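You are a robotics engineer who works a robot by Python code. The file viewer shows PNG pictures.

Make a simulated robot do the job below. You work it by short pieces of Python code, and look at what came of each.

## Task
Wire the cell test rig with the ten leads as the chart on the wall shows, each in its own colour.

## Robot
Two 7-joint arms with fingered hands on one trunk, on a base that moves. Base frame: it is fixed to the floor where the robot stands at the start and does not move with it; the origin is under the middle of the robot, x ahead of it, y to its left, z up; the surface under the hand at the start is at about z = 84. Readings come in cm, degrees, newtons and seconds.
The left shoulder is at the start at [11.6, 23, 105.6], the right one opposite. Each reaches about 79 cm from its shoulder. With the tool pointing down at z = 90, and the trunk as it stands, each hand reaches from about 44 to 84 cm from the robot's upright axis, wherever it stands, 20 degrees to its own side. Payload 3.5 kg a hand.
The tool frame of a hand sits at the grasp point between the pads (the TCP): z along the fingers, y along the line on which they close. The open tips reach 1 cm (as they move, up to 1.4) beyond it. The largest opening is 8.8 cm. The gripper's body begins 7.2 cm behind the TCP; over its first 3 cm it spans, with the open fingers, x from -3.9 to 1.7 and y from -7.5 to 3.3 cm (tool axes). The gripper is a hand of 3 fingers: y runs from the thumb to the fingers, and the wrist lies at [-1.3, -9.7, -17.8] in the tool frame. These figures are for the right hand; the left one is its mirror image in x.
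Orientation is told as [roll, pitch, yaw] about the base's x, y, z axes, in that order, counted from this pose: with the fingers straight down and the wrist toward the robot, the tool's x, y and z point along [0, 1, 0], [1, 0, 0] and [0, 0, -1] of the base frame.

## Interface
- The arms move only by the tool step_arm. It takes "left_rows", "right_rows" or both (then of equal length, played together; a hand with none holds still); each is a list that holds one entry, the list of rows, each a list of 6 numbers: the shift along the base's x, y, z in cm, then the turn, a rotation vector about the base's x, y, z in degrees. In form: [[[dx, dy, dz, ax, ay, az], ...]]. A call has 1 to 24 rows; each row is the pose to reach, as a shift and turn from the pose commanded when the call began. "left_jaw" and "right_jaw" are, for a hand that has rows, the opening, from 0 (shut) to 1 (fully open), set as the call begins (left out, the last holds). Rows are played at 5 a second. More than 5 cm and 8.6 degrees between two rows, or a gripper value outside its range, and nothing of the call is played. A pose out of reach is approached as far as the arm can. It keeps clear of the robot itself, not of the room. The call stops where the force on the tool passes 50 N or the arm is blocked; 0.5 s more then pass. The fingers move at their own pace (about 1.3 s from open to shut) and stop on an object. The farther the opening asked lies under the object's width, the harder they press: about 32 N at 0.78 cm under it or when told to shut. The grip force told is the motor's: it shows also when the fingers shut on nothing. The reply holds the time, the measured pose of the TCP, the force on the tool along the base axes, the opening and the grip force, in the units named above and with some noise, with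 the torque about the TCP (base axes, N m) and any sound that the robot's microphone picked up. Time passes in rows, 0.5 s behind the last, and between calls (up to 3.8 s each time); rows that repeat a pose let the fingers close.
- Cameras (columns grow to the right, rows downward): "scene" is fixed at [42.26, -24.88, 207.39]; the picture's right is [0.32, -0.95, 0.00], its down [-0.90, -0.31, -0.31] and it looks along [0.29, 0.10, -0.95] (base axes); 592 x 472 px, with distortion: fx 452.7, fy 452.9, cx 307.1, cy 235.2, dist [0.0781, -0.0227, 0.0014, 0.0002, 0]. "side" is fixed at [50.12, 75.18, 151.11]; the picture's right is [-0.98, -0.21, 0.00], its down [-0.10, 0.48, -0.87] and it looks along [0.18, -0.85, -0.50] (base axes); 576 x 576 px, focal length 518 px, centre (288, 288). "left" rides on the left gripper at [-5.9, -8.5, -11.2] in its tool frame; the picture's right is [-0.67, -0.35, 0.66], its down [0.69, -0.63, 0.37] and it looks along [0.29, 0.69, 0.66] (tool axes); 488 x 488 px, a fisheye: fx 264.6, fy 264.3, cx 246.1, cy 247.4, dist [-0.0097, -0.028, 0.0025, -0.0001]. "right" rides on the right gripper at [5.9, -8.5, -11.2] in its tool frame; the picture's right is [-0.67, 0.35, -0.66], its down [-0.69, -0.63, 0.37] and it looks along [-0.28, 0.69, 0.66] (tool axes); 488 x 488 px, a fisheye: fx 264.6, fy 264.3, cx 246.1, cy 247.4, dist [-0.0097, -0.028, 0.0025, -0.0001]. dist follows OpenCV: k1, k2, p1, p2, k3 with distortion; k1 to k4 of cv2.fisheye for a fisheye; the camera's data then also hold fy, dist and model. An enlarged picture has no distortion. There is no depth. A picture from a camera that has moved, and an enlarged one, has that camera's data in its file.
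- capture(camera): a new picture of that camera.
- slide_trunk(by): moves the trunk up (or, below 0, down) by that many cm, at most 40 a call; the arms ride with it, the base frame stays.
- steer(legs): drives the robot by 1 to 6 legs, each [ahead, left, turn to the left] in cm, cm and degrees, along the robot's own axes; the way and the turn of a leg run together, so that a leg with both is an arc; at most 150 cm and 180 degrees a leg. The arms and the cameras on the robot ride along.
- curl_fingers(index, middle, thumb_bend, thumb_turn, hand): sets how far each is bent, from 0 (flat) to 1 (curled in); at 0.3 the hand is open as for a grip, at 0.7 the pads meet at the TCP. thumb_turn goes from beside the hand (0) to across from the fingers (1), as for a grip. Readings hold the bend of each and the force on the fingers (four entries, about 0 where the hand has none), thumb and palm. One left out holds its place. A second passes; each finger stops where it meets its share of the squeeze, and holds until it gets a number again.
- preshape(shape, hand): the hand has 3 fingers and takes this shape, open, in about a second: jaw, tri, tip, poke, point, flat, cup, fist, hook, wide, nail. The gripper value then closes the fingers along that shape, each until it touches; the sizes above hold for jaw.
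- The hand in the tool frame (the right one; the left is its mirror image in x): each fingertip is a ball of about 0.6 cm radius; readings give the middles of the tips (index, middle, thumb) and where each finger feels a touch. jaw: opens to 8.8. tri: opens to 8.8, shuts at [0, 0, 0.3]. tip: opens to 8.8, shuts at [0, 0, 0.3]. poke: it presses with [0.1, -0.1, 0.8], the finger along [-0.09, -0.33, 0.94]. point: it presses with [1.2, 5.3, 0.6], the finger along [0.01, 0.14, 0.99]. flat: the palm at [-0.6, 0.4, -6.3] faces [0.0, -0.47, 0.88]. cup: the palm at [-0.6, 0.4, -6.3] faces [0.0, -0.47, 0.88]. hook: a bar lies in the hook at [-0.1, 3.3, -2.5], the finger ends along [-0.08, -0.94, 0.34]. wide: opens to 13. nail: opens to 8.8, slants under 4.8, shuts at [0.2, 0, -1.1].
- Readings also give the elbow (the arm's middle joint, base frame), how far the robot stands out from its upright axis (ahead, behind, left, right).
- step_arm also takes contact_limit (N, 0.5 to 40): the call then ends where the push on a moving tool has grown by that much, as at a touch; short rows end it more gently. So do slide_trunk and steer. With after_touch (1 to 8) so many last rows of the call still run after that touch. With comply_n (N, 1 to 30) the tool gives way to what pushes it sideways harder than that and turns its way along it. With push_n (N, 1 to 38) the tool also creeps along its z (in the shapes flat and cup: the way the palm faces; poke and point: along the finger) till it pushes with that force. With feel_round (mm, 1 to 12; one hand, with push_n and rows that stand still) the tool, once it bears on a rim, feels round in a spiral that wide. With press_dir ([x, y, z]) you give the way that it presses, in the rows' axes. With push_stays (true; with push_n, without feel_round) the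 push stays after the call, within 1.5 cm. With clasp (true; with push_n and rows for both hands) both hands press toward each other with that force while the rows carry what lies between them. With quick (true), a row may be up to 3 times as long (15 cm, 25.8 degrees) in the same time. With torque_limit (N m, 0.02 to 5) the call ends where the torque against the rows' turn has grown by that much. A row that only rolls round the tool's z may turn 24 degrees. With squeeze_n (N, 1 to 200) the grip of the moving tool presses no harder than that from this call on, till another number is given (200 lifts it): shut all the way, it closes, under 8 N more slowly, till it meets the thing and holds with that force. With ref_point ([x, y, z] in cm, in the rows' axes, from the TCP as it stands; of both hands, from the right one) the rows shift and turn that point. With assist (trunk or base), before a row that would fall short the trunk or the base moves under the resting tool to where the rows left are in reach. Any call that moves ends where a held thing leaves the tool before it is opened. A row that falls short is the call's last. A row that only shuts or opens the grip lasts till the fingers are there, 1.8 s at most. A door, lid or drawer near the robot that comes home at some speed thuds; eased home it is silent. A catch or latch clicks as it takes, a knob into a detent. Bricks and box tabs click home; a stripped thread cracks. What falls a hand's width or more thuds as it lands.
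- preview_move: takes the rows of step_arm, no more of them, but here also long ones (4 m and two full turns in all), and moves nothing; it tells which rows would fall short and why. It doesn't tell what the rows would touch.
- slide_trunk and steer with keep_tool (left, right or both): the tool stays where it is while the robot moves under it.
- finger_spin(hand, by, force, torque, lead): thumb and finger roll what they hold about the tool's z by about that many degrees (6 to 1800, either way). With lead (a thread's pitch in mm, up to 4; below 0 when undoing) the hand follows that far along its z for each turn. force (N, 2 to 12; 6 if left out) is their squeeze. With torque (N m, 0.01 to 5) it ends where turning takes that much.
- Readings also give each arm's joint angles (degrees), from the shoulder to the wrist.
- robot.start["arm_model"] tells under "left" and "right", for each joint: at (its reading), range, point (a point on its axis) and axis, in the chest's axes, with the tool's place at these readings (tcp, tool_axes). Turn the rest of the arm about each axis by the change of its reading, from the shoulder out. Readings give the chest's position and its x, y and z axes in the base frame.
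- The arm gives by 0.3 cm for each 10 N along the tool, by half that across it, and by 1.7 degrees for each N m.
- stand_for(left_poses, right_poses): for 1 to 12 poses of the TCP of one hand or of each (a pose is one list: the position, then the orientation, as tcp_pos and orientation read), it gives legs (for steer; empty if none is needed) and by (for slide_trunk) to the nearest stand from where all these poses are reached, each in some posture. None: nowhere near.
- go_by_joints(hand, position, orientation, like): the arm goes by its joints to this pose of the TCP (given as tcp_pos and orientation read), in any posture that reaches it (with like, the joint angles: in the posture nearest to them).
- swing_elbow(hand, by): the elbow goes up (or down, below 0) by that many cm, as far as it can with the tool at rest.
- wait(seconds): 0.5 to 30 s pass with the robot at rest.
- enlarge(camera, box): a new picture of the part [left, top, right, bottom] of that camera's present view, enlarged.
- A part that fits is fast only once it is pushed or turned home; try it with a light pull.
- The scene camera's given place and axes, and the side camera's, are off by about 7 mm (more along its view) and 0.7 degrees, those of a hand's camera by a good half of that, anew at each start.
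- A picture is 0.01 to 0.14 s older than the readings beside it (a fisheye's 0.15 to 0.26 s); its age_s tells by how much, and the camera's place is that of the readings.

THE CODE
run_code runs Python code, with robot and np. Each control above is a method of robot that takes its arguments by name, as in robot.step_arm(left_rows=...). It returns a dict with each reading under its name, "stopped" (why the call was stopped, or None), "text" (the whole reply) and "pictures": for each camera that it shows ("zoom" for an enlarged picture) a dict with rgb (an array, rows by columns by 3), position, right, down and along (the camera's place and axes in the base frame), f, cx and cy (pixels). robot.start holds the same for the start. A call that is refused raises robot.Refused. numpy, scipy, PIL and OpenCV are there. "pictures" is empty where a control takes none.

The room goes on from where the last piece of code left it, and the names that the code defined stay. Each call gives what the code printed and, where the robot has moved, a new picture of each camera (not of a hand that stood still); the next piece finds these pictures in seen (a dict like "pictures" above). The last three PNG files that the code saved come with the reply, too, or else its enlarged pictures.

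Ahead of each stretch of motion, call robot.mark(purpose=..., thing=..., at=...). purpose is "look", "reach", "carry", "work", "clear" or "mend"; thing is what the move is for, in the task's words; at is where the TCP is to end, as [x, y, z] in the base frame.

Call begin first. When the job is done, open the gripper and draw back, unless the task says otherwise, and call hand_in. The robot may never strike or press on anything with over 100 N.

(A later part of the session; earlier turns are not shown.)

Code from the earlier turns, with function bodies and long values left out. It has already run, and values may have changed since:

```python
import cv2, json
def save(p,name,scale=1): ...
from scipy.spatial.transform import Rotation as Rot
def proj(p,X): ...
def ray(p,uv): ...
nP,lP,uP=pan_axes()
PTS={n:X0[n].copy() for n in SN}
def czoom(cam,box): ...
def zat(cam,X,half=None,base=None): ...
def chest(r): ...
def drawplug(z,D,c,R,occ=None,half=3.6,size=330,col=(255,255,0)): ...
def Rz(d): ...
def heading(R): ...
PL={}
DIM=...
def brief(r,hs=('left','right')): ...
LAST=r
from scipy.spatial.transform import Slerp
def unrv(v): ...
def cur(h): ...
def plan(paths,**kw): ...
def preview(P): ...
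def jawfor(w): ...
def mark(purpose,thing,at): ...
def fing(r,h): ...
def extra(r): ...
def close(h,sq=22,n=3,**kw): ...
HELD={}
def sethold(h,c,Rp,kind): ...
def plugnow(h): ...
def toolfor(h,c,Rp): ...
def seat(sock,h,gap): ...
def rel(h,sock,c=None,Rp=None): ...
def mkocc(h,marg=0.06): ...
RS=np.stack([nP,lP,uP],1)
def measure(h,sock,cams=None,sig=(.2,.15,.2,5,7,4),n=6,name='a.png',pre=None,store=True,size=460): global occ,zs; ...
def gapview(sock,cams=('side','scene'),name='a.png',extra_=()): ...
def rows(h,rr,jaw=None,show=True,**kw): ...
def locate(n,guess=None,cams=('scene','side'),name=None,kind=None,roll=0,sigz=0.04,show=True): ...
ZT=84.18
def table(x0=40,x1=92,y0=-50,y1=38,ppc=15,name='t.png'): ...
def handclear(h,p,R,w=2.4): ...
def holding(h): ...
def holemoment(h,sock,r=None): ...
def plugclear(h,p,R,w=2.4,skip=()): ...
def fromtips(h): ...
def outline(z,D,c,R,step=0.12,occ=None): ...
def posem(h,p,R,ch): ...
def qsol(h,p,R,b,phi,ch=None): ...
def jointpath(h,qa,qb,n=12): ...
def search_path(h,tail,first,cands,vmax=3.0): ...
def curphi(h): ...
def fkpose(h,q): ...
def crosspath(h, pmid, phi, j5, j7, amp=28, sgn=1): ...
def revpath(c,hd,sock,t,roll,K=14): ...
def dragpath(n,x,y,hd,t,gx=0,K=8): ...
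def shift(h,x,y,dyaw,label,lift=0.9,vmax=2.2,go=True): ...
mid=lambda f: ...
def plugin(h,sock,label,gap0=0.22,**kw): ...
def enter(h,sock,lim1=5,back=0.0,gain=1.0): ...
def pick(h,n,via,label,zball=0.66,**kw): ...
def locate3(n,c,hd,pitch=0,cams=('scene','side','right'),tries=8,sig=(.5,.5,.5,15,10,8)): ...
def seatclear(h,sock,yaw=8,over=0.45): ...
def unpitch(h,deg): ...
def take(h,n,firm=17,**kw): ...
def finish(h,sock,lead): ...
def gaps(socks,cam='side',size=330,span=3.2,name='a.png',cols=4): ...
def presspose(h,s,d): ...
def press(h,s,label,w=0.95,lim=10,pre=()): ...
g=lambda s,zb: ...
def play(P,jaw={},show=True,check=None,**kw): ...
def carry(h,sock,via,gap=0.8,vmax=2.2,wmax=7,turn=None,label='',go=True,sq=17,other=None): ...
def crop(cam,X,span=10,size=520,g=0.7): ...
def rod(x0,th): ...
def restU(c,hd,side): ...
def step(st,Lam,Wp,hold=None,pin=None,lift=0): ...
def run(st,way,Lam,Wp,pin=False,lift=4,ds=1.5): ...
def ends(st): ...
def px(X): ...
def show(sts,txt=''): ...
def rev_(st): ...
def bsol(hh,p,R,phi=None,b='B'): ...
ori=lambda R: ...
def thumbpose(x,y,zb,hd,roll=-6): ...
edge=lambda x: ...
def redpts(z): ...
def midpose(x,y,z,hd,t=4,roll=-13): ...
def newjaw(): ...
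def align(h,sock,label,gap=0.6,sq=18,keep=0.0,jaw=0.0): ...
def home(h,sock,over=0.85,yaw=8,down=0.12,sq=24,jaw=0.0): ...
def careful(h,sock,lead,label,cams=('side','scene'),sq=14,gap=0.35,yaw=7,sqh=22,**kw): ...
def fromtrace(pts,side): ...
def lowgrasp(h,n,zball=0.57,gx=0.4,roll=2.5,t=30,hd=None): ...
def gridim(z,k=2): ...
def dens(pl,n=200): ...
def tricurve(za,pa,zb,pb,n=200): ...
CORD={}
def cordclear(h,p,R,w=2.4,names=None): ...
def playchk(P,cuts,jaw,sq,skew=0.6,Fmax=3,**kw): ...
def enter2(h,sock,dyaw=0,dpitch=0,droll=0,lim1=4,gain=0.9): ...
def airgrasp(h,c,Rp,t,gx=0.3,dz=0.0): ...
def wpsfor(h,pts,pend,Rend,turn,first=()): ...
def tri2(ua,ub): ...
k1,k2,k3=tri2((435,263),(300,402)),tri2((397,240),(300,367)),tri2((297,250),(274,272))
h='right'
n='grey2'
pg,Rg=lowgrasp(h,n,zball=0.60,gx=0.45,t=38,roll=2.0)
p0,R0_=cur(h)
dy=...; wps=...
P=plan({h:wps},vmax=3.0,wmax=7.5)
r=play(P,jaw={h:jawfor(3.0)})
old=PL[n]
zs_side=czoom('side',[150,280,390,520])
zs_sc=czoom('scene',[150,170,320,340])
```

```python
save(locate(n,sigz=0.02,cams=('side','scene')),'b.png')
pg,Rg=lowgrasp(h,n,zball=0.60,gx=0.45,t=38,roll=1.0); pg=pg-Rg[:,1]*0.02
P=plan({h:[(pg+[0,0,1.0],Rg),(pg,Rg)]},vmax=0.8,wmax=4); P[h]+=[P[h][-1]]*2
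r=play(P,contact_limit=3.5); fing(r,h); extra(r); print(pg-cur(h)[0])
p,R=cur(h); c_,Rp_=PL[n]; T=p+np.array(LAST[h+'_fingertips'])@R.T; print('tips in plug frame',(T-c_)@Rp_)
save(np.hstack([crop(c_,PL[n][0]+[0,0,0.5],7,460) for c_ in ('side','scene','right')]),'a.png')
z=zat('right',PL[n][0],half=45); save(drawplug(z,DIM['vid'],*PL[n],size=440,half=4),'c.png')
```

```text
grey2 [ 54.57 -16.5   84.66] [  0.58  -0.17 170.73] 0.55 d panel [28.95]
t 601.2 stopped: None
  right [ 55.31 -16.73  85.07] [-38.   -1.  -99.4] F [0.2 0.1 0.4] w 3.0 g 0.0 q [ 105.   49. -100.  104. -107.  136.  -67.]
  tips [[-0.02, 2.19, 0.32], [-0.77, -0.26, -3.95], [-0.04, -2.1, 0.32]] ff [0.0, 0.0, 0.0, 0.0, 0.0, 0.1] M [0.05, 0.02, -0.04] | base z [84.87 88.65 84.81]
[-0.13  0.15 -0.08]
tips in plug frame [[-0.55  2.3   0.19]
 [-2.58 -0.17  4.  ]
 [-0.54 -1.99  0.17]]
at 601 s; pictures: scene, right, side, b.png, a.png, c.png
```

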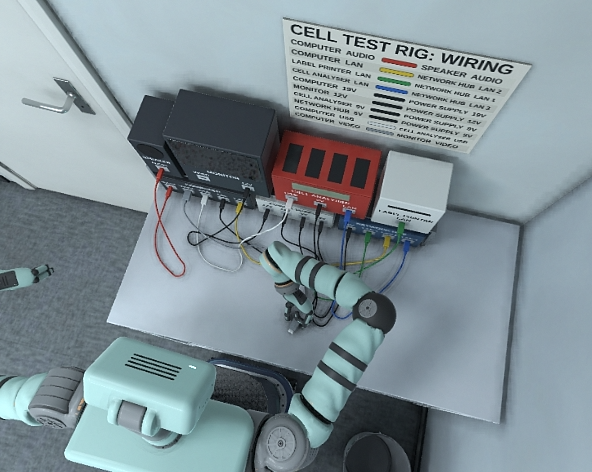

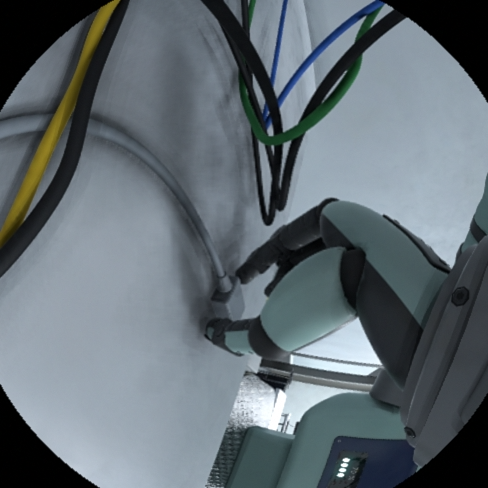

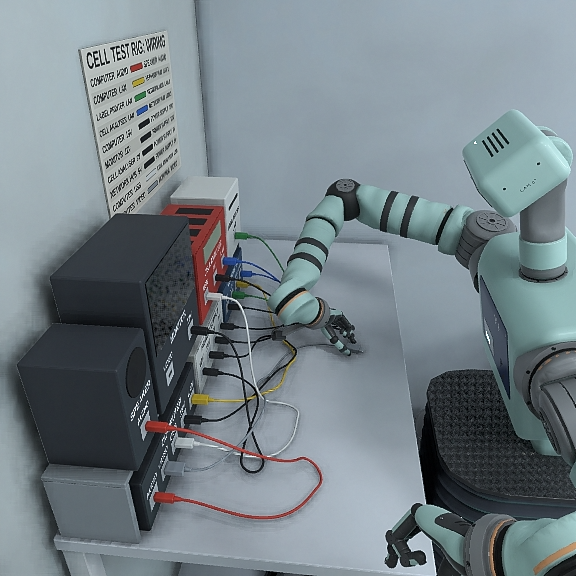

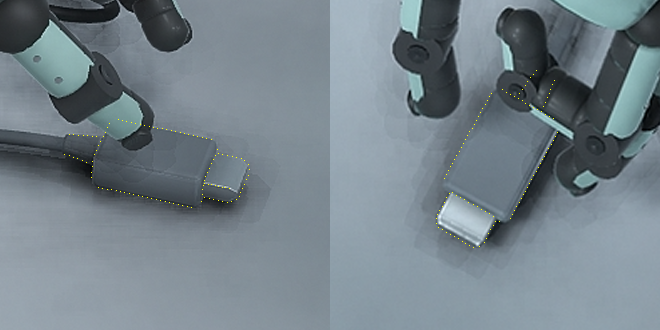

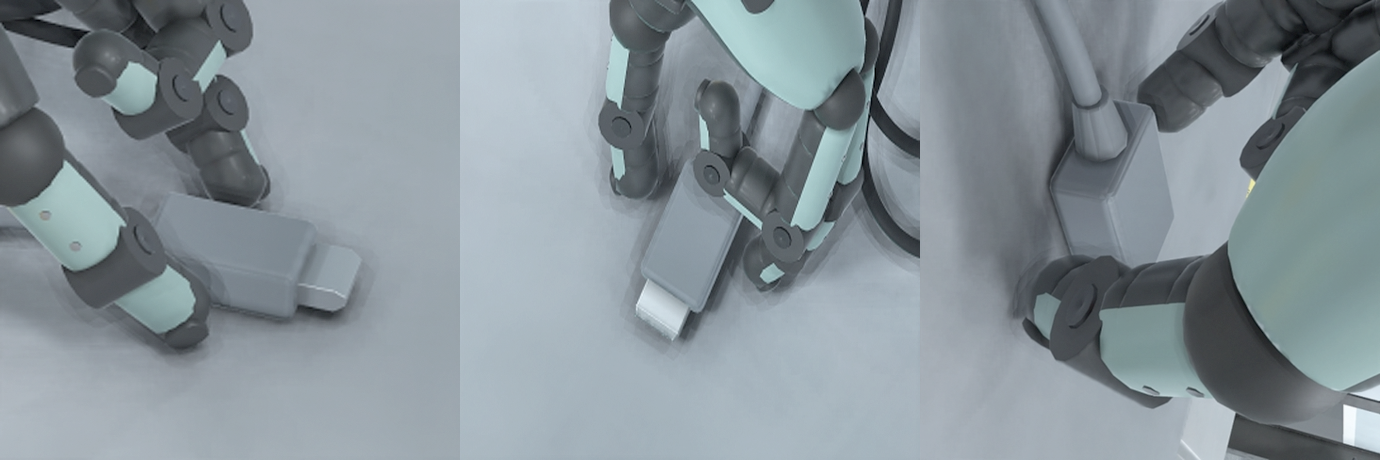

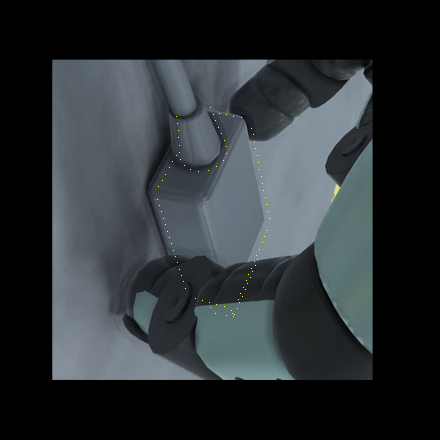

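```python
d=np.array([-0.05,0.08,-0.11])
r=rows(h,[d*0.6,d,d],contact_limit=2.5); fing(r,h)
p,R=cur(h); T=p+np.array(LAST[h+'_fingertips'])@R.T; print('tips in plug frame',(T-c_)@Rp_)
if max(LAST[h+'_finger forces'])<3:
    r=close(h,16,n=2); c=PL[n][0].copy(); c[2]=ZT+0.5; sethold(h,c,Rz(heading(PL[n][1])),'vid'); ok=holding(h)
    if ok and not r['stopped']:
        mark('carry','grey lead to MONITOR VIDEO',[78.2,17.2,101])
        r=rows(h,[[0,0,0.3],[-0.1,0.1,1.0]],jaw=0.0,squeeze_n=19,show=False); extra(r); fromtips(h); brief(r,[h]); fing(r,h); holding(h)
        measure(h,'M_VID',cams=['side','scene','right'],size=420,sig=(.3,.15,.2,4,6,5),n=8,name='b.png')
        p,R=cur(h); c_,Rp_=plugnow(h); T=p+np.array(LAST[h+'_fingertips'])@R.T; print('tips in plug frame',(T-c_)@Rp_)
```

```text
t 602.0 stopped: None
  right [ 55.23 -16.5   84.99] [-38.   -1.  -99.4] F [-0.5  0.4  1.7] w 3.01 g 0.0 q [ 104.   49. -100.  104. -107.  136.  -66.]
  F in panel axes [-0.46  0.45  1.7 ]
  tips [[-0.02, 2.19, 0.32], [-0.77, -0.26, -3.95], [-0.13, -2.05, 0.11]] ff [0.0, 0.0, 0.0, 0.0, 1.4, 0.0] M [0.0, 0.04, 0.01] | base z [84.79 88.57 84.95]
tips in plug frame [[-0.43  2.09  0.11]
 [-2.47 -0.39  3.92]
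 [-0.49 -2.15  0.31]]
t 603.7 stopped: None
  right [ 55.22 -16.47  84.98] [-38.   -1.1 -99.3] F [ 0.5 -0.1  1.2] w 1.53 g 7.7 q [ 104.   49. -100.  104. -107.  136.  -66.]
  tips [[0.08, 1.19, 0.34], [-0.65, -0.3, -4.57], [-0.14, -1.64, 0.26]] ff [7.1, 0.0, 0.1, 0.1, 7.6, 0.1] M [-0.01, 0.0, 0.0] | base z [84.69 88.97 84.83]
  holding: True span 2.83 skew x,z [0.22 0.08]
t 604.6 stopped: None
  right [ 55.13 -16.46  85.98] [-38.   -1.  -99.4] F [-0.2  0.2 -0.1] w 1.72 g 8.3 q [ 106.   50.  -99.  105. -107.  137.  -67.]
  tips [[0.09, 1.17, 0.31], [-0.77, -0.21, -4.95], [0.04, -1.54, 0.22]] ff [6.8, 0.0, 0.0, 0.0, 6.8, 0.1] M [0.01, 0.03, -0.02] | base z [85.7  90.35 85.76]
  holding: True span 2.71 skew x,z [0.05 0.09]
   fits [(np.float64(0.52), [-0.1, 0.03, -0.1, 3.13, -2.09, -0.12]), (np.float64(0.52), [-0.1, 0.03, -0.1, 3.16, -2.14, -0.14]), (np.float64(0.52), [-0.1, 0.03, -0.1, 3.11, -2.11, -0.19])]
  tip to M_VID (in,left,up) [-31.2  -30.23 -14.98] plug roll/pitch(down+)/yaw [  2.3   -2.09 164.5 ]
tips in plug frame [[-0.42  1.33  0.09]
 [-2.8   0.04  4.88]
 [-0.41 -1.38  0.25]]
at 605 s; pictures: scene, right, side, b.png
```

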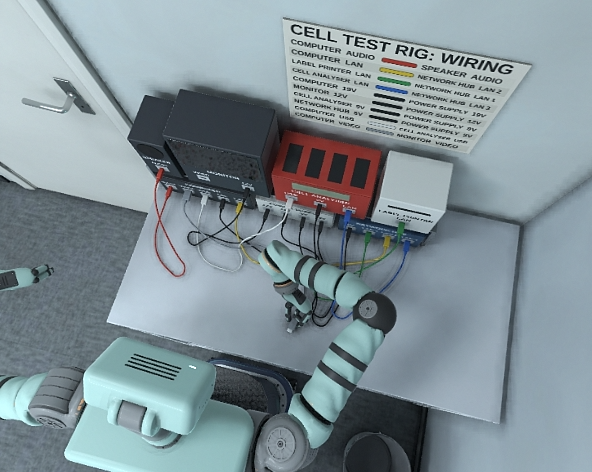

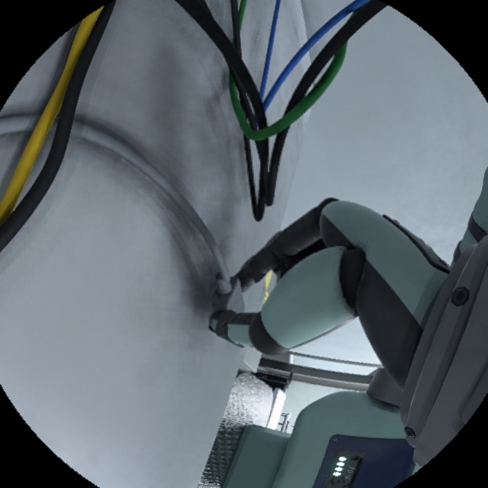

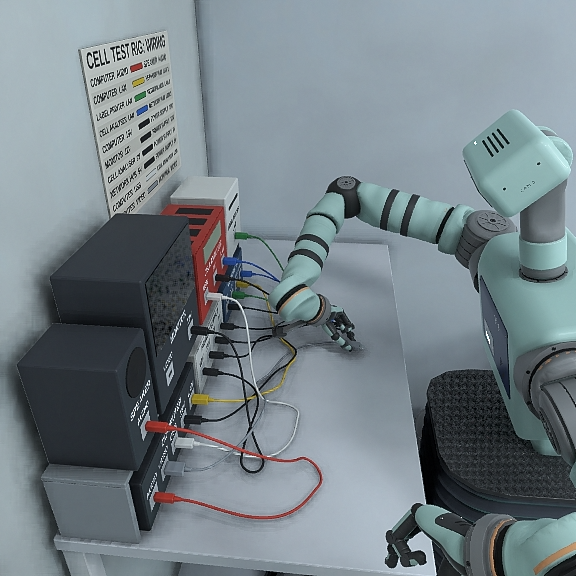

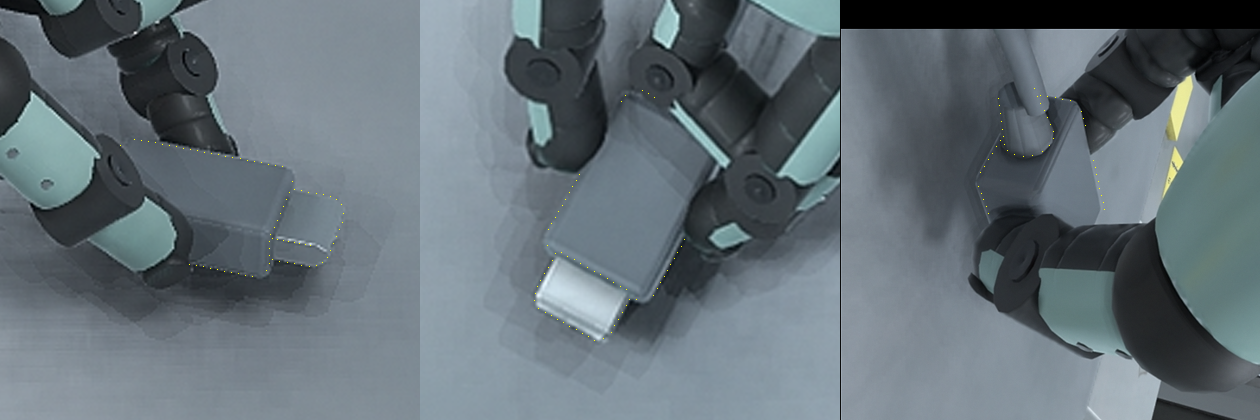

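```python
sock='M_VID'; pp,Rpp=toolfor(h,seat(sock,h,1.0),RS)
wps,dy=wpsfor(h,[((54,-14.5,89.5),0.03),((53,-7,94),0.28),((55.5,2,97.5),0.6),((61.5,9.5,100),0.87),((69,14.8,101),1.0)],pp,Rpp,-1)
P=plan({h:wps},vmax=2.0,wmax=6.5); P[h]+=[P[h][-1]]*2; print(dy,len(P[h]),preview(P))
for i,(p,R) in enumerate(P[h]):
    if i%3==0: print(i,p.round(1),cordclear(h,p,R,1.7),plugclear(h,p,R,1.7).min(),handclear(h,p,R,1.7).min())
Pfull=P; k=int(np.argmin([abs(p[0]-66) for p,R in P[h]]))+1; print(k)
if preview(P).startswith('every row'):
    ok=playchk({h:P[h][:k]},[15],{h:0.01},16,skew=0.5,Fmax=2.5); print(ok,LAST['right_elbow'])
    zs_side=czoom('side',[150,260,390,500]); zs_sc=czoom('scene',[150,170,320,340])
    save(np.hstack([zs_side['rgb'],cv2.resize(zs_sc['rgb'],(716,576))]),'a.png')
    fromtips(h); measure(h,sock,cams=['side','scene',h],size=420,sig=(.3,.15,.2,4,12,5),n=10,name='b.png')
```

```text
-163.77155747216534 36 every row is in reach
right fingertips at the last pose, as now bent (base frame): [[76.1, 18.4, 100.7], [73.9, 16.9, 105.4], [76.4, 15.6, 100.9]]
0 [ 54.9 -16.2  86.6] {'kA': (9.8, 11), 'red': (24.2, 11), 'white': (3.3, 11), 'rest': (2.7, 2)} 6.8 10.8
3 [ 53.7 -13.1  90.8] {'kA': (10.3, 11), 'red': (25.8, 11), 'white': (4.8, 12), 'rest': (3.6, 12)} 7.6 10.8
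6 [53.1 -9.7 92.8] {'kA': (11.8, 11), 'red': (25.5, 6), 'white': (6.0, 12), 'rest': (2.9, 12)} 8.0 10.3
9 [53.  -6.4 94.3] {'kA': (13.9, 11), 'red': (23.1, 6), 'white': (8.1, 11), 'rest': (4.0, 12)} 9.0 11.0
12 [53.6 -3.1 95.7] {'kA': (15.8, 11), 'red': (20.9, 6), 'white': (10.2, 11), 'rest': (6.4, 12)} 9.0 12.4
15 [54.8  0.2 96.9] {'kA': (15.4, 6), 'red': (18.8, 6), 'white': (12.5, 11), 'rest': (9.4, 12)} 9.0 14.4
18 [56.2  3.4 98. ] {'kA': (13.2, 6), 'red': (16.5, 0), 'white': (12.7, 6), 'rest': (13.0, 12)} 9.0 16.9
21 [58.6  6.5 99.1] {'kA': (10.9, 6), 'red': (14.6, 0), 'white': (12.8, 6), 'rest': (16.7, 12)} 9.0 18.8
24 [ 62.1  10.1 100.1] {'kA': (8.4, 6), 'red': (13.0, 0), 'white': (13.2, 6), 'rest': (20.2, 11)} 9.0 17.3
27 [ 66.8  13.6 100.9] {'kA': (7.1, 6), 'red': (10.4, 0), 'white': (13.7, 0), 'rest': (22.2, 11)} 9.0 12.7
30 [ 72.2  16.1 101. ] {'kA': (8.0, 7), 'red': (8.3, 5), 'white': (12.4, 0), 'rest': (21.4, 11)} 8.8 7.2
33 [ 76.3  17.1 101.1] {'kA': (8.8, 8), 'red': (7.4, 2), 'white': (13.0, 0), 'rest': (20.6, 11)} 6.9 3.0
28
t 608.0 stopped: None
  right [54.17 -0.86 96.37] [-36.6   0.2 178.8] F [ 0.4  0.4 -0.9] w 1.67 g 7.0 q [ 86.  54. -56. 115. -72.  86.  45.]
  tips [[0.02, 1.17, 0.3], [-0.77, -0.21, -4.95], [-0.11, -1.65, 0.23]] ff [6.2, 0.1, 0.0, 0.1, 6.3, 0.0] M [0.03, 0.0, 0.0] | base z [ 96.11 100.8   96.26]
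  holding: True span 2.82 skew x,z [0.13 0.07]
t 611.4 stopped: None
  right [ 66.62  13.6  100.87] [-36.    1.5  98.3] F [-0.7  0.3  0.3] w 1.61 g 7.1 q [ 109.   35.  -68.  104. -132.   68.  158.]
  tips [[0.02, 1.17, 0.3], [-0.77, -0.21, -4.95], [-0.04, -1.49, 0.25]] ff [8.1, 0.1, 0.0, 0.0, 8.0, 0.0] M [0.01, 0.04, -0.04] | base z [100.58 105.33 100.73]
  holding: True span 2.66 skew x,z [0.06 0.05]
True [59.96, -25.63, 113.61]
   fits [(np.float64(0.7), [0.06, 0.14, 0.06, -0.84, -8.62, 0.69]), (np.float64(0.7), [0.06, 0.14, 0.06, -0.77, -8.6, 0.72]), (np.float64(0.7), [0.06, 0.14, 0.06, -0.76, -8.6, 0.7])]
  tip to M_VID (in,left,up) [-10.94  -2.24   0.24] plug roll/pitch(down+)/yaw [-3.18 -8.67  3.87]
at 611 s; pictures: scene, right, side, a.png, b.png
```

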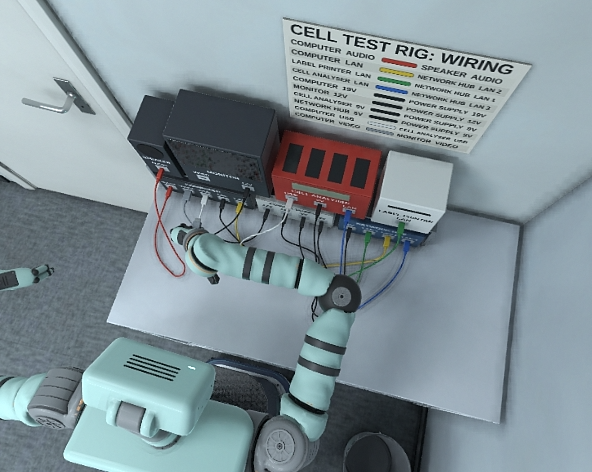

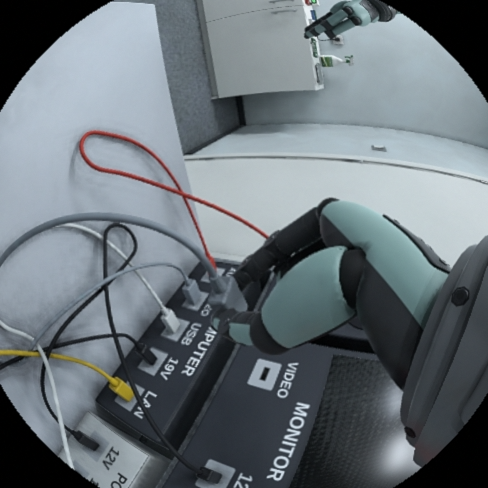

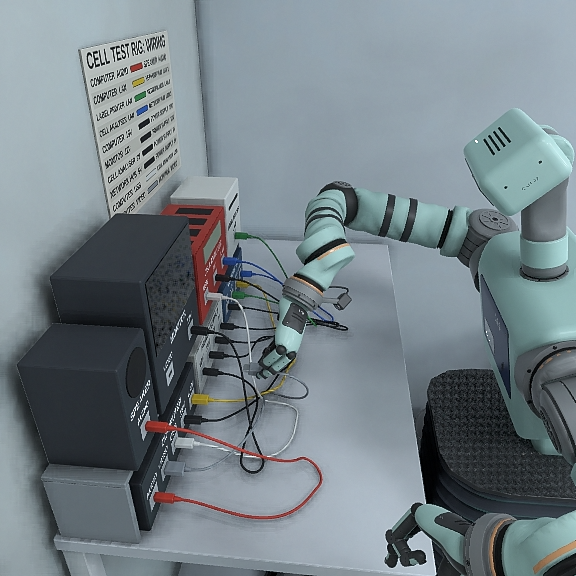

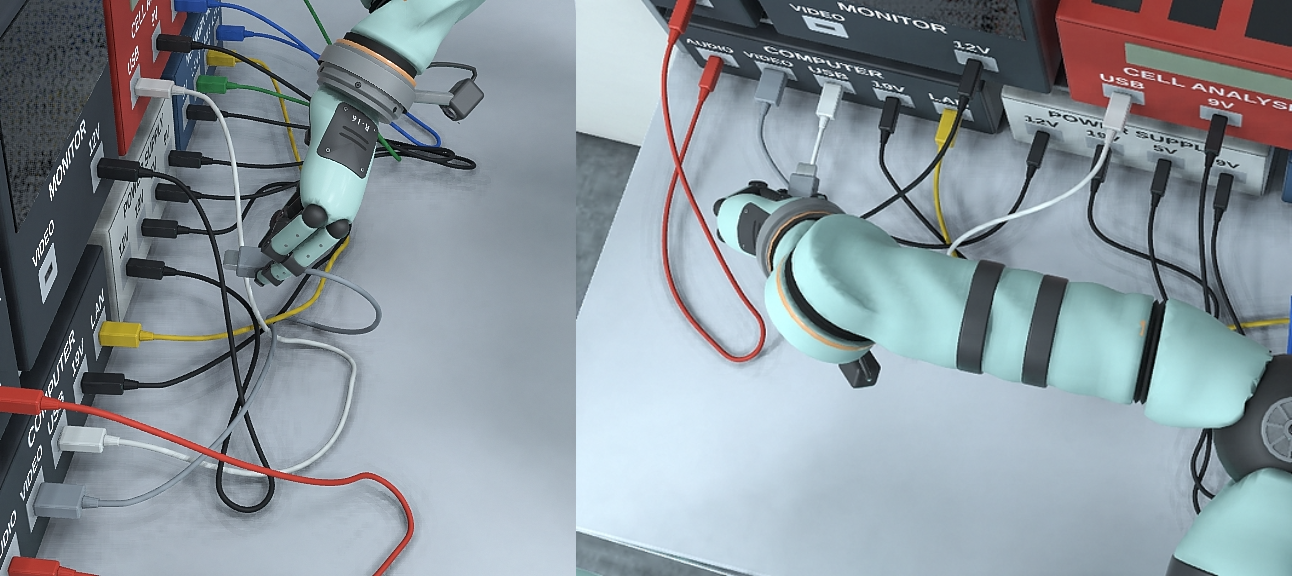

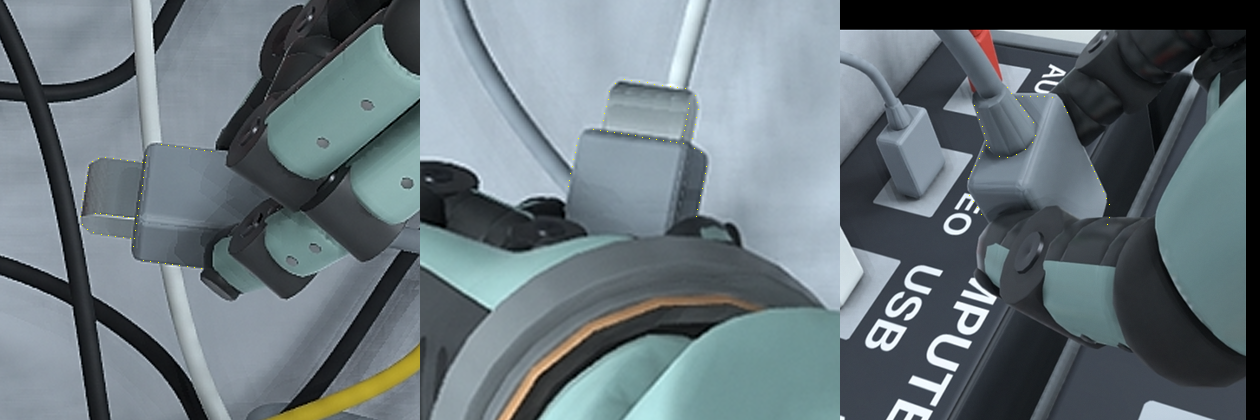

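```python
pp,Rpp=toolfor(h,seat(sock,h,0.9),RS); print(seatclear(h,sock,5))
P=plan({h:[(cur(h)[0]*0.45+pp*0.55+lP*0.5,Slerp([0,1],Rot.from_matrix([cur(h)[1],Rpp]))(0.6).as_matrix()),(pp,Rpp)]},vmax=1.3,wmax=4); P[h]+=[P[h][-1]]*2; print(preview(P)[:60])
r=play(P,contact_limit=3.5); fing(r,h); extra(r); holding(h)
fromtips(h); measure(h,sock,cams=['side','scene',h],size=420,sig=(.3,.15,.25,4,10,5),n=10,name='b.png')
p,R=cur(h); c_,Rp_=plugnow(h); T=p+np.array(LAST[h+'_fingertips'])@R.T; print('tips in plug frame',(T-c_)@Rp_,seatclear(h,sock,5))
zs_side=czoom('side',[150,260,390,500]); zs_sc=czoom('scene',[150,150,320,320])
save(np.hstack([zs_side['rgb'],cv2.resize(zs_sc['rgb'],(716,576))]),'a.png')
```

```text
[ 2.9  1.8  2.4 10.2]
every row is in reach
right fingertips at the last pose, as 
t 616.2 stopped: None
  right [ 76.4   16.96 101.03] [-27.4  -1.3  95. ] F [-0.6  0.3  0. ] w 1.69 g 6.8 q [ 109.   25.  -65.   70. -114.   64.  136.]
  tips [[0.02, 1.17, 0.3], [-0.77, -0.21, -4.95], [0.03, -1.61, 0.24]] ff [6.0, 0.0, 0.0, 0.0, 6.1, 0.1] M [0.05, 0.0, 0.02] | base z [100.78 105.77 100.77]
  holding: True span 2.78 skew x,z [-0.01  0.06]
   fits [(np.float64(0.76), [-0.05, 0.01, 0.01, 2.05, -2.78, 2.46]), (np.float64(0.76), [-0.06, 0.01, 0.01, 1.97, -2.78, 2.42]), (np.float64(0.76), [-0.06, 0.01, 0.01, 2.02, -2.79, 2.45])]
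  tip to M_VID (in,left,up) [-0.96 -0.19  0.08] plug roll/pitch(down+)/yaw [ 2.13 -2.96  1.46]
tips in plug frame [[-0.28  1.4   0.15]
 [-1.79  0.17  5.27]
 [-0.43 -1.37  0.24]] [2.5 1.3 1.8 9.9]
at 616 s; pictures: scene, right, side, b.png, a.png
```

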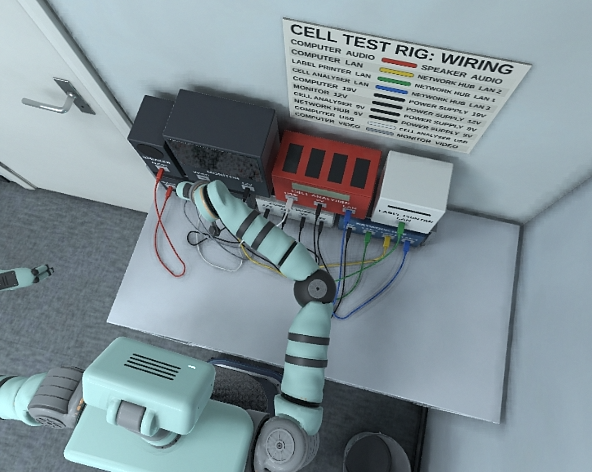

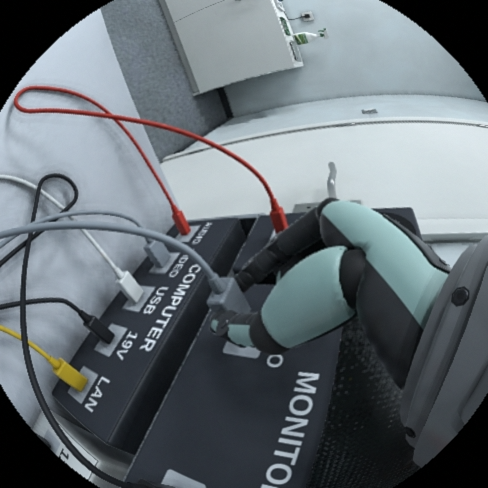

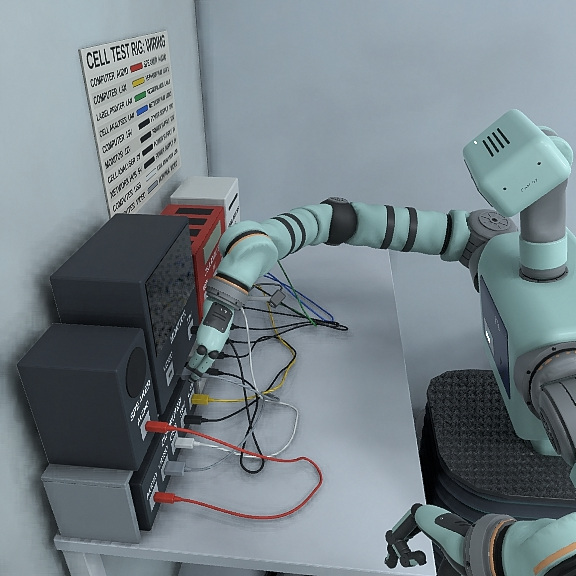

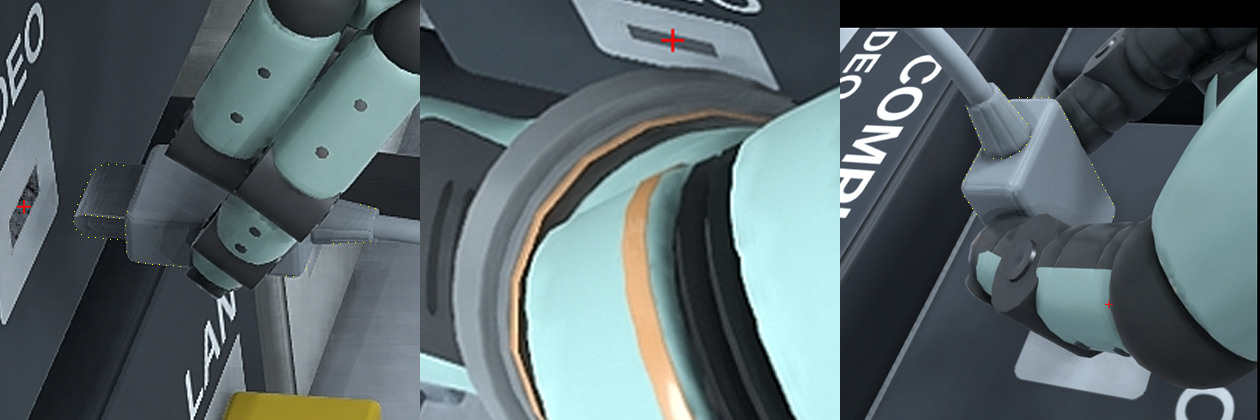

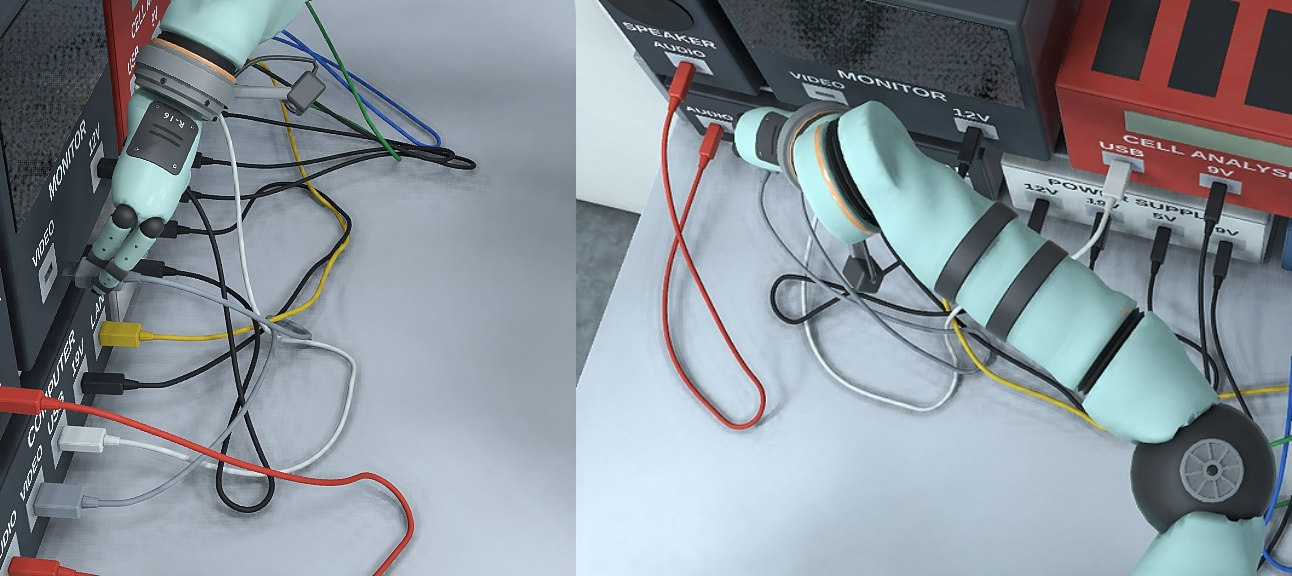

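```python
align(h,sock,'grey lead into MONITOR VIDEO',gap=0.35,sq=16,keep=2.5,jaw=0.01)
measure(h,sock,cams=['side',h],size=420,sig=(.15,.15,.15,2,3,3),n=8,name='b.png');
zs=[zat('side',PTS[sock]-nP*1.5),zat('left',PTS[sock]-nP*1.5,half=30),zat('right',PTS[sock]-nP*1.5,half=55)]; occ=mkocc(h); c_,Rp_=plugnow(h); ims=[]
for z in zs:
    w=dict(z); im=z['rgb'].copy()
    for a_,b_ in [(-.75,-.27),(-.75,.27),(.75,.27),(.75,-.27)]:
        u,v=proj(z,PTS[sock]+lP*a_+uP*b_)[0]; cv2.circle(im,(int(round(u)),int(round(v))),1,(255,0,0),-1)
    for a_,b_ in [(-1.5,-1.1),(-1.5,1.1),(1.5,1.1),(1.5,-1.1)]:
        u,v=proj(z,PTS[sock]+lP*a_+uP*b_)[0]; cv2.circle(im,(int(round(u)),int(round(v))),1,(0,255,0),-1)
    w['rgb']=im; ims.append(drawplug(w,DIM['vid'],c_,Rp_,size=460,occ=occ,half=4.2))
save(np.hstack(ims),'a.png')
```

```text
t 617.2 stopped: None
  right [ 76.9   17.37 100.92] [-27.    0.7  93.3] F [-0.5  0.3 -1.2] w 1.69 g 7.2 q [ 111.   22.  -67.   66. -114.   66.  135.]
  tips [[0.02, 1.17, 0.3], [-0.77, -0.21, -4.95], [0.03, -1.61, 0.24]] ff [6.0, 0.0, 0.1, 0.0, 6.2, 0.0] M [0.01, 0.02, -0.01] | base z [100.63 105.68 100.71]
   fits [(np.float64(0.72), [-0.01, -0.05, -0.01, -0.73, 0.38, -0.1]), (np.float64(0.72), [-0.01, -0.05, -0.01, -0.73, 0.38, -0.1]), (np.float64(0.72), [-0.01, -0.05, -0.01, -0.71, 0.41, -0.11])]
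  tip to M_VID (in,left,up) [-0.44  0.02 -0.08] plug roll/pitch(down+)/yaw [-0.58 -2.1  -0.25]
at 617 s; pictures: scene, right, side, b.png, a.png
```

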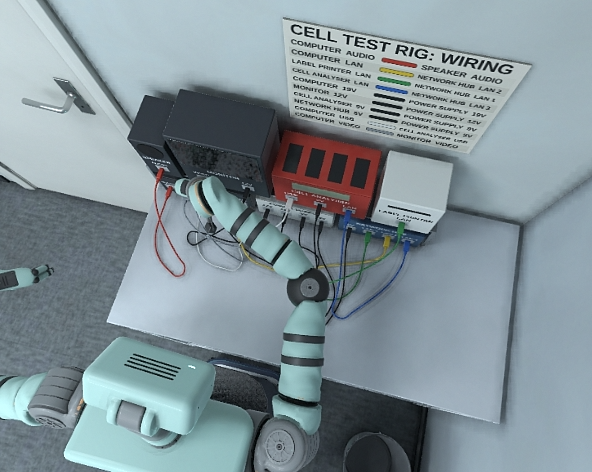

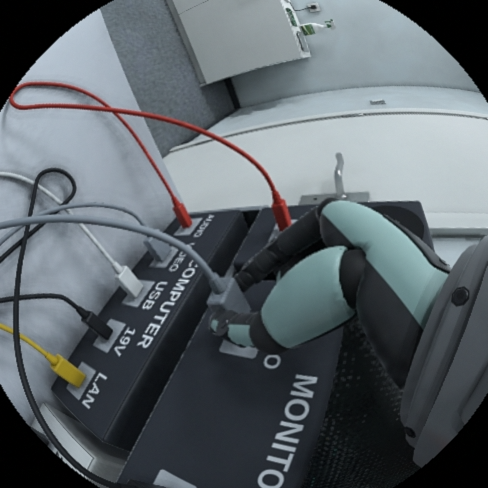

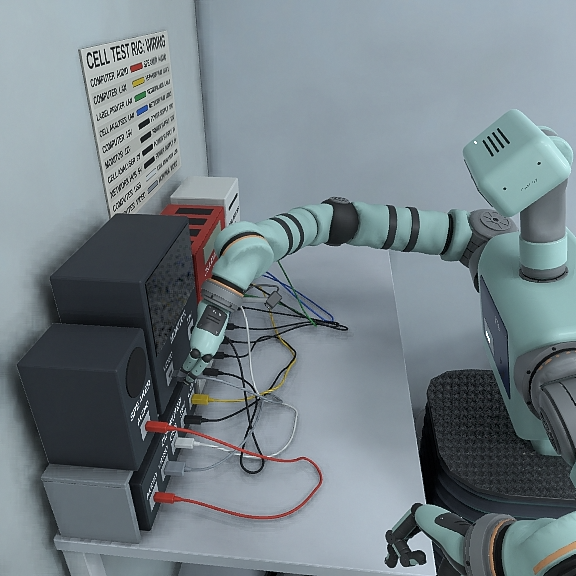

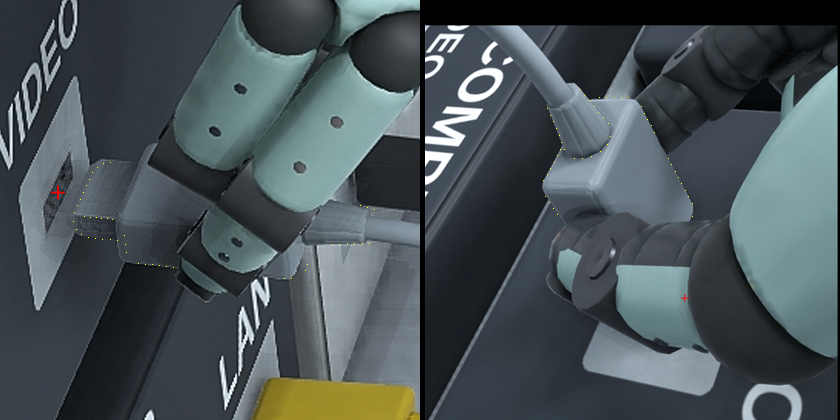

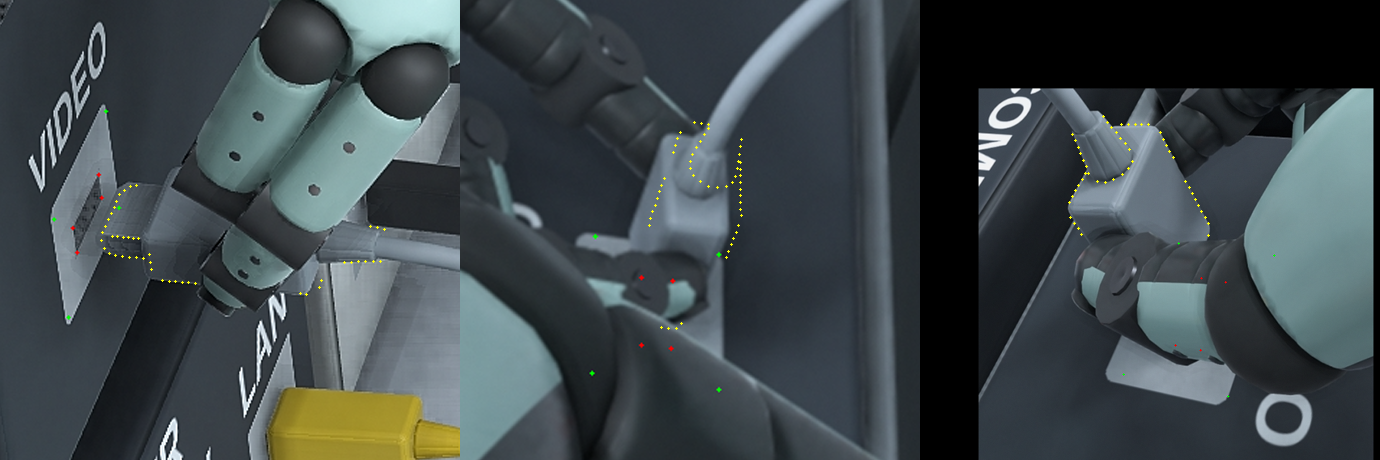

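```python
c0=uP*0.05-lP*0.01
rr=[c0,c0+nP*0.22,c0+nP*0.44,c0+nP*0.62,c0+nP*0.78+uP*0.03,c0+nP*0.9+uP*0.05,c0+nP*0.9+uP*0.05]
r=rows(h,rr,contact_limit=3.5); fing(r,h); rel(h,sock)
save(gapview(sock,(h,'side','left')),'b.png')
measure(h,sock,cams=['side',h],size=420,sig=(.2,.1,.15,1.5,4,3),n=8,store=False);
```

```text
t 619.0 stopped: stopped in row 6 (right hand): the force on the tool changed by as much as was asked; the commanded pose now lies on the row's line, as far along as the tool got
  right [ 77.56  17.4  100.86] [-27.    0.7  93.3] F [-1.6 -0.4 -0.4] w 1.64 g 10.1 q [ 111.   21.  -67.   64. -113.   66.  133.]
  > stopped in row 6 (right hand): the force on the tool changed by as much as was asked; the commanded pose now lies on the row's line, as far along as the tool got
  F in panel axes [-1.63 -0.24 -0.4 ]
  tips [[0.02, 1.17, 0.3], [-0.77, -0.21, -4.95], [0.09, -1.47, 0.11]] ff [8.4, 0.0, 0.0, 0.0, 9.2, 0.0] M [0.04, -0.02, -0.02] | base z [100.57 105.62 100.74]
  tip to M_VID (in,left,up) [ 0.22 -0.02 -0.14] plug roll/pitch(down+)/yaw [-0.58 -2.1  -0.25]
   fits [(np.float64(0.67), [-0.09, 0.21, 0.2, 0.15, 1.99, -2.06]), (np.float64(0.67), [-0.09, 0.21, 0.2, 0.13, 1.98, -2.05]), (np.float64(0.67), [-0.09, 0.21, 0.2, 0.13, 1.98, -2.05])]
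  tip to M_VID (in,left,up) [ 0.13  0.1  -0.02] plug roll/pitch(down+)/yaw [-0.39 -0.13 -2.32]
at 619 s; pictures: scene, right, side, b.png, a.png
```

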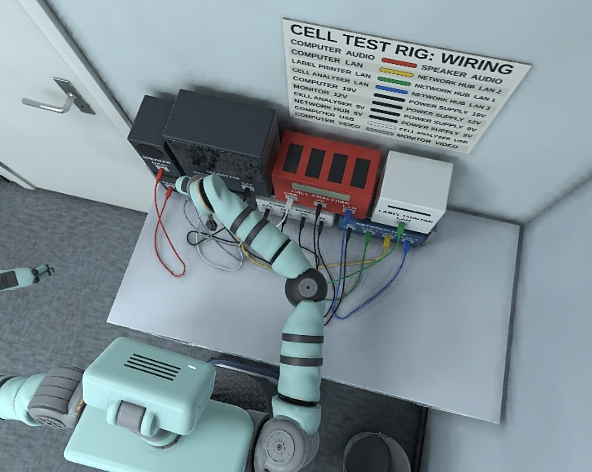

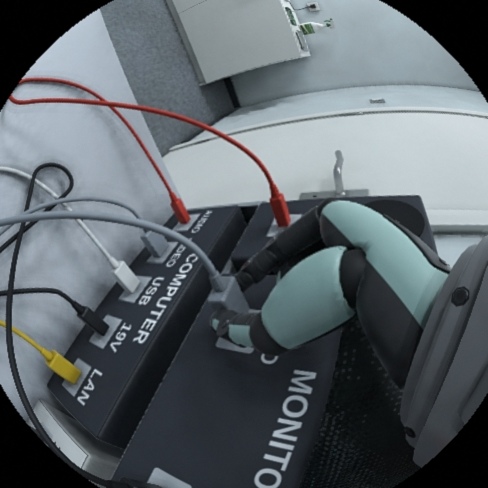

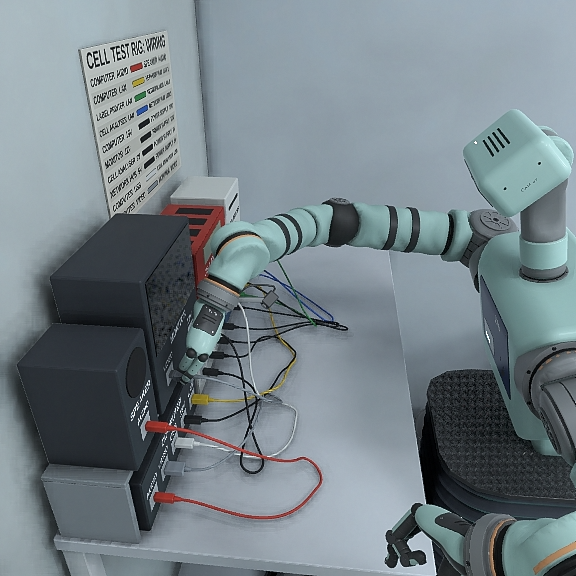

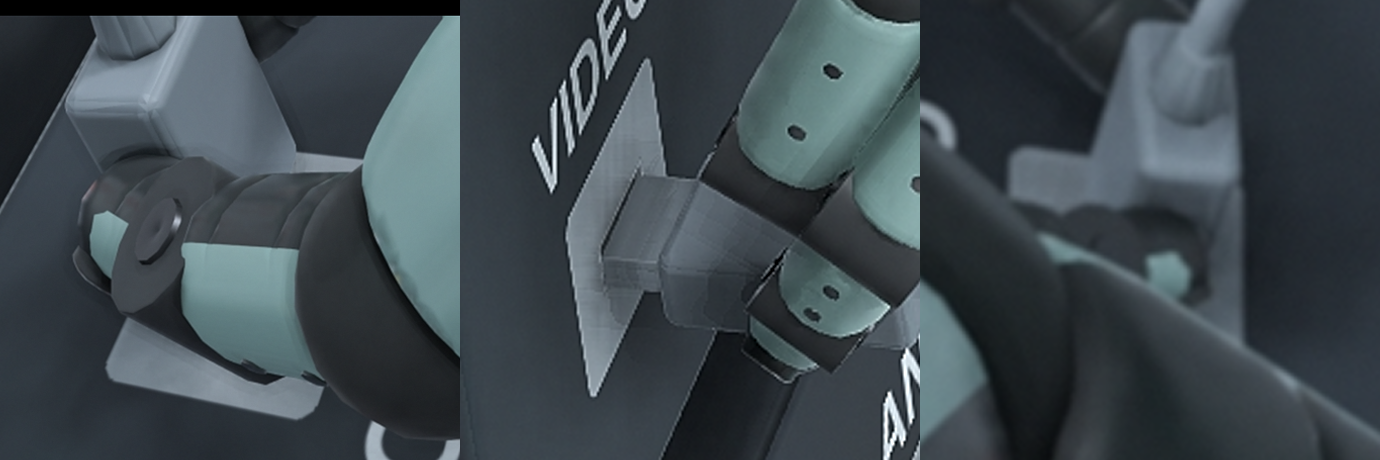

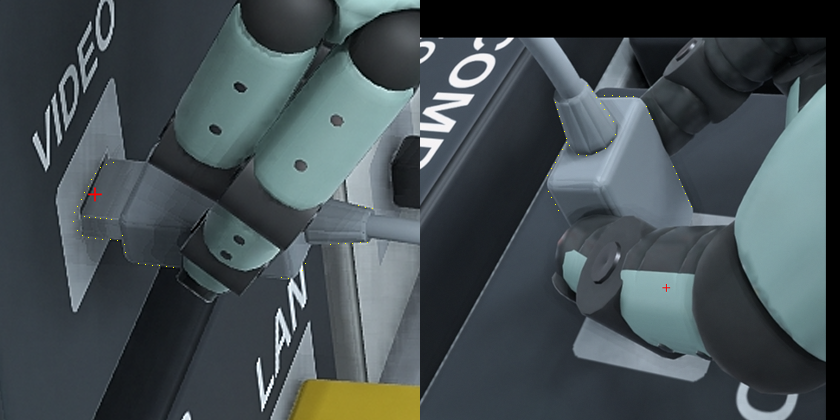

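```python
p0=cur(h)[0]; S=PTS[sock]; rr=[np.r_[uP*0.02,0,0,0]]*3
for i in range(4):
    f=(i+1)/4; w=uP*2.5*f; rr.append(np.r_[S+unrv(w)@(p0-S)-p0+nP*0.65*f+uP*0.02,w])
r=rows(h,rr+[rr[-1]],jaw=0.0,squeeze_n=22,contact_limit=8); fing(r,h); rel(h,sock); print(holemoment(h,sock))
save(gapview(sock,(h,'side','left')),'b.png')
c_,Rp_=measure(h,sock,cams=['side','right'],size=420,sig=(.25,.15,.15,1.5,3,3),n=8,store=False)
p,R=cur(h); T=p+np.array(LAST[h+'_fingertips'])@R.T; print('tips in plug frame',(T-c_)@Rp_)
```

```text
t 620.9 stopped: None
  right [ 78.    17.43 101.01] [-26.7   0.6  95.7] F [-6.5 -2.4  0.8] w 1.5 g 21.7 q [ 110.   21.  -66.   61. -110.   66.  127.]
  F in panel axes [-6.71 -1.74  0.8 ]
  tips [[0.16, 1.19, 0.31], [-0.77, -0.21, -4.95], [0.08, -1.36, 0.24]] ff [20.0, 0.0, 0.1, 0.0, 22.1, 0.1] M [0.02, 0.01, -0.07] | base z [100.65 105.78 100.77]
  tip to M_VID (in,left,up) [ 0.67  0.09 -0.  ] plug roll/pitch(down+)/yaw [-0.47 -1.8   2.15]
[ 2.94  0.12 -1.3 ]
   fits [(np.float64(0.56), [-0.17, 0.09, 0.06, 0.49, 2.71, -4.26]), (np.float64(0.56), [-0.16, 0.09, 0.06, 0.49, 2.5, -4.45]), (np.float64(0.56), [-0.15, 0.1, 0.06, 0.42, 2.22, -4.64])]
  tip to M_VID (in,left,up) [ 0.49 -0.01 -0.06] plug roll/pitch(down+)/yaw [ 0.05  0.9  -2.12]
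tips in plug frame [[-0.33  1.37  0.02]
 [-1.89 -0.03  5.13]
 [-0.19 -1.18  0.15]]
at 621 s; pictures: scene, right, side, b.png, a.png
```

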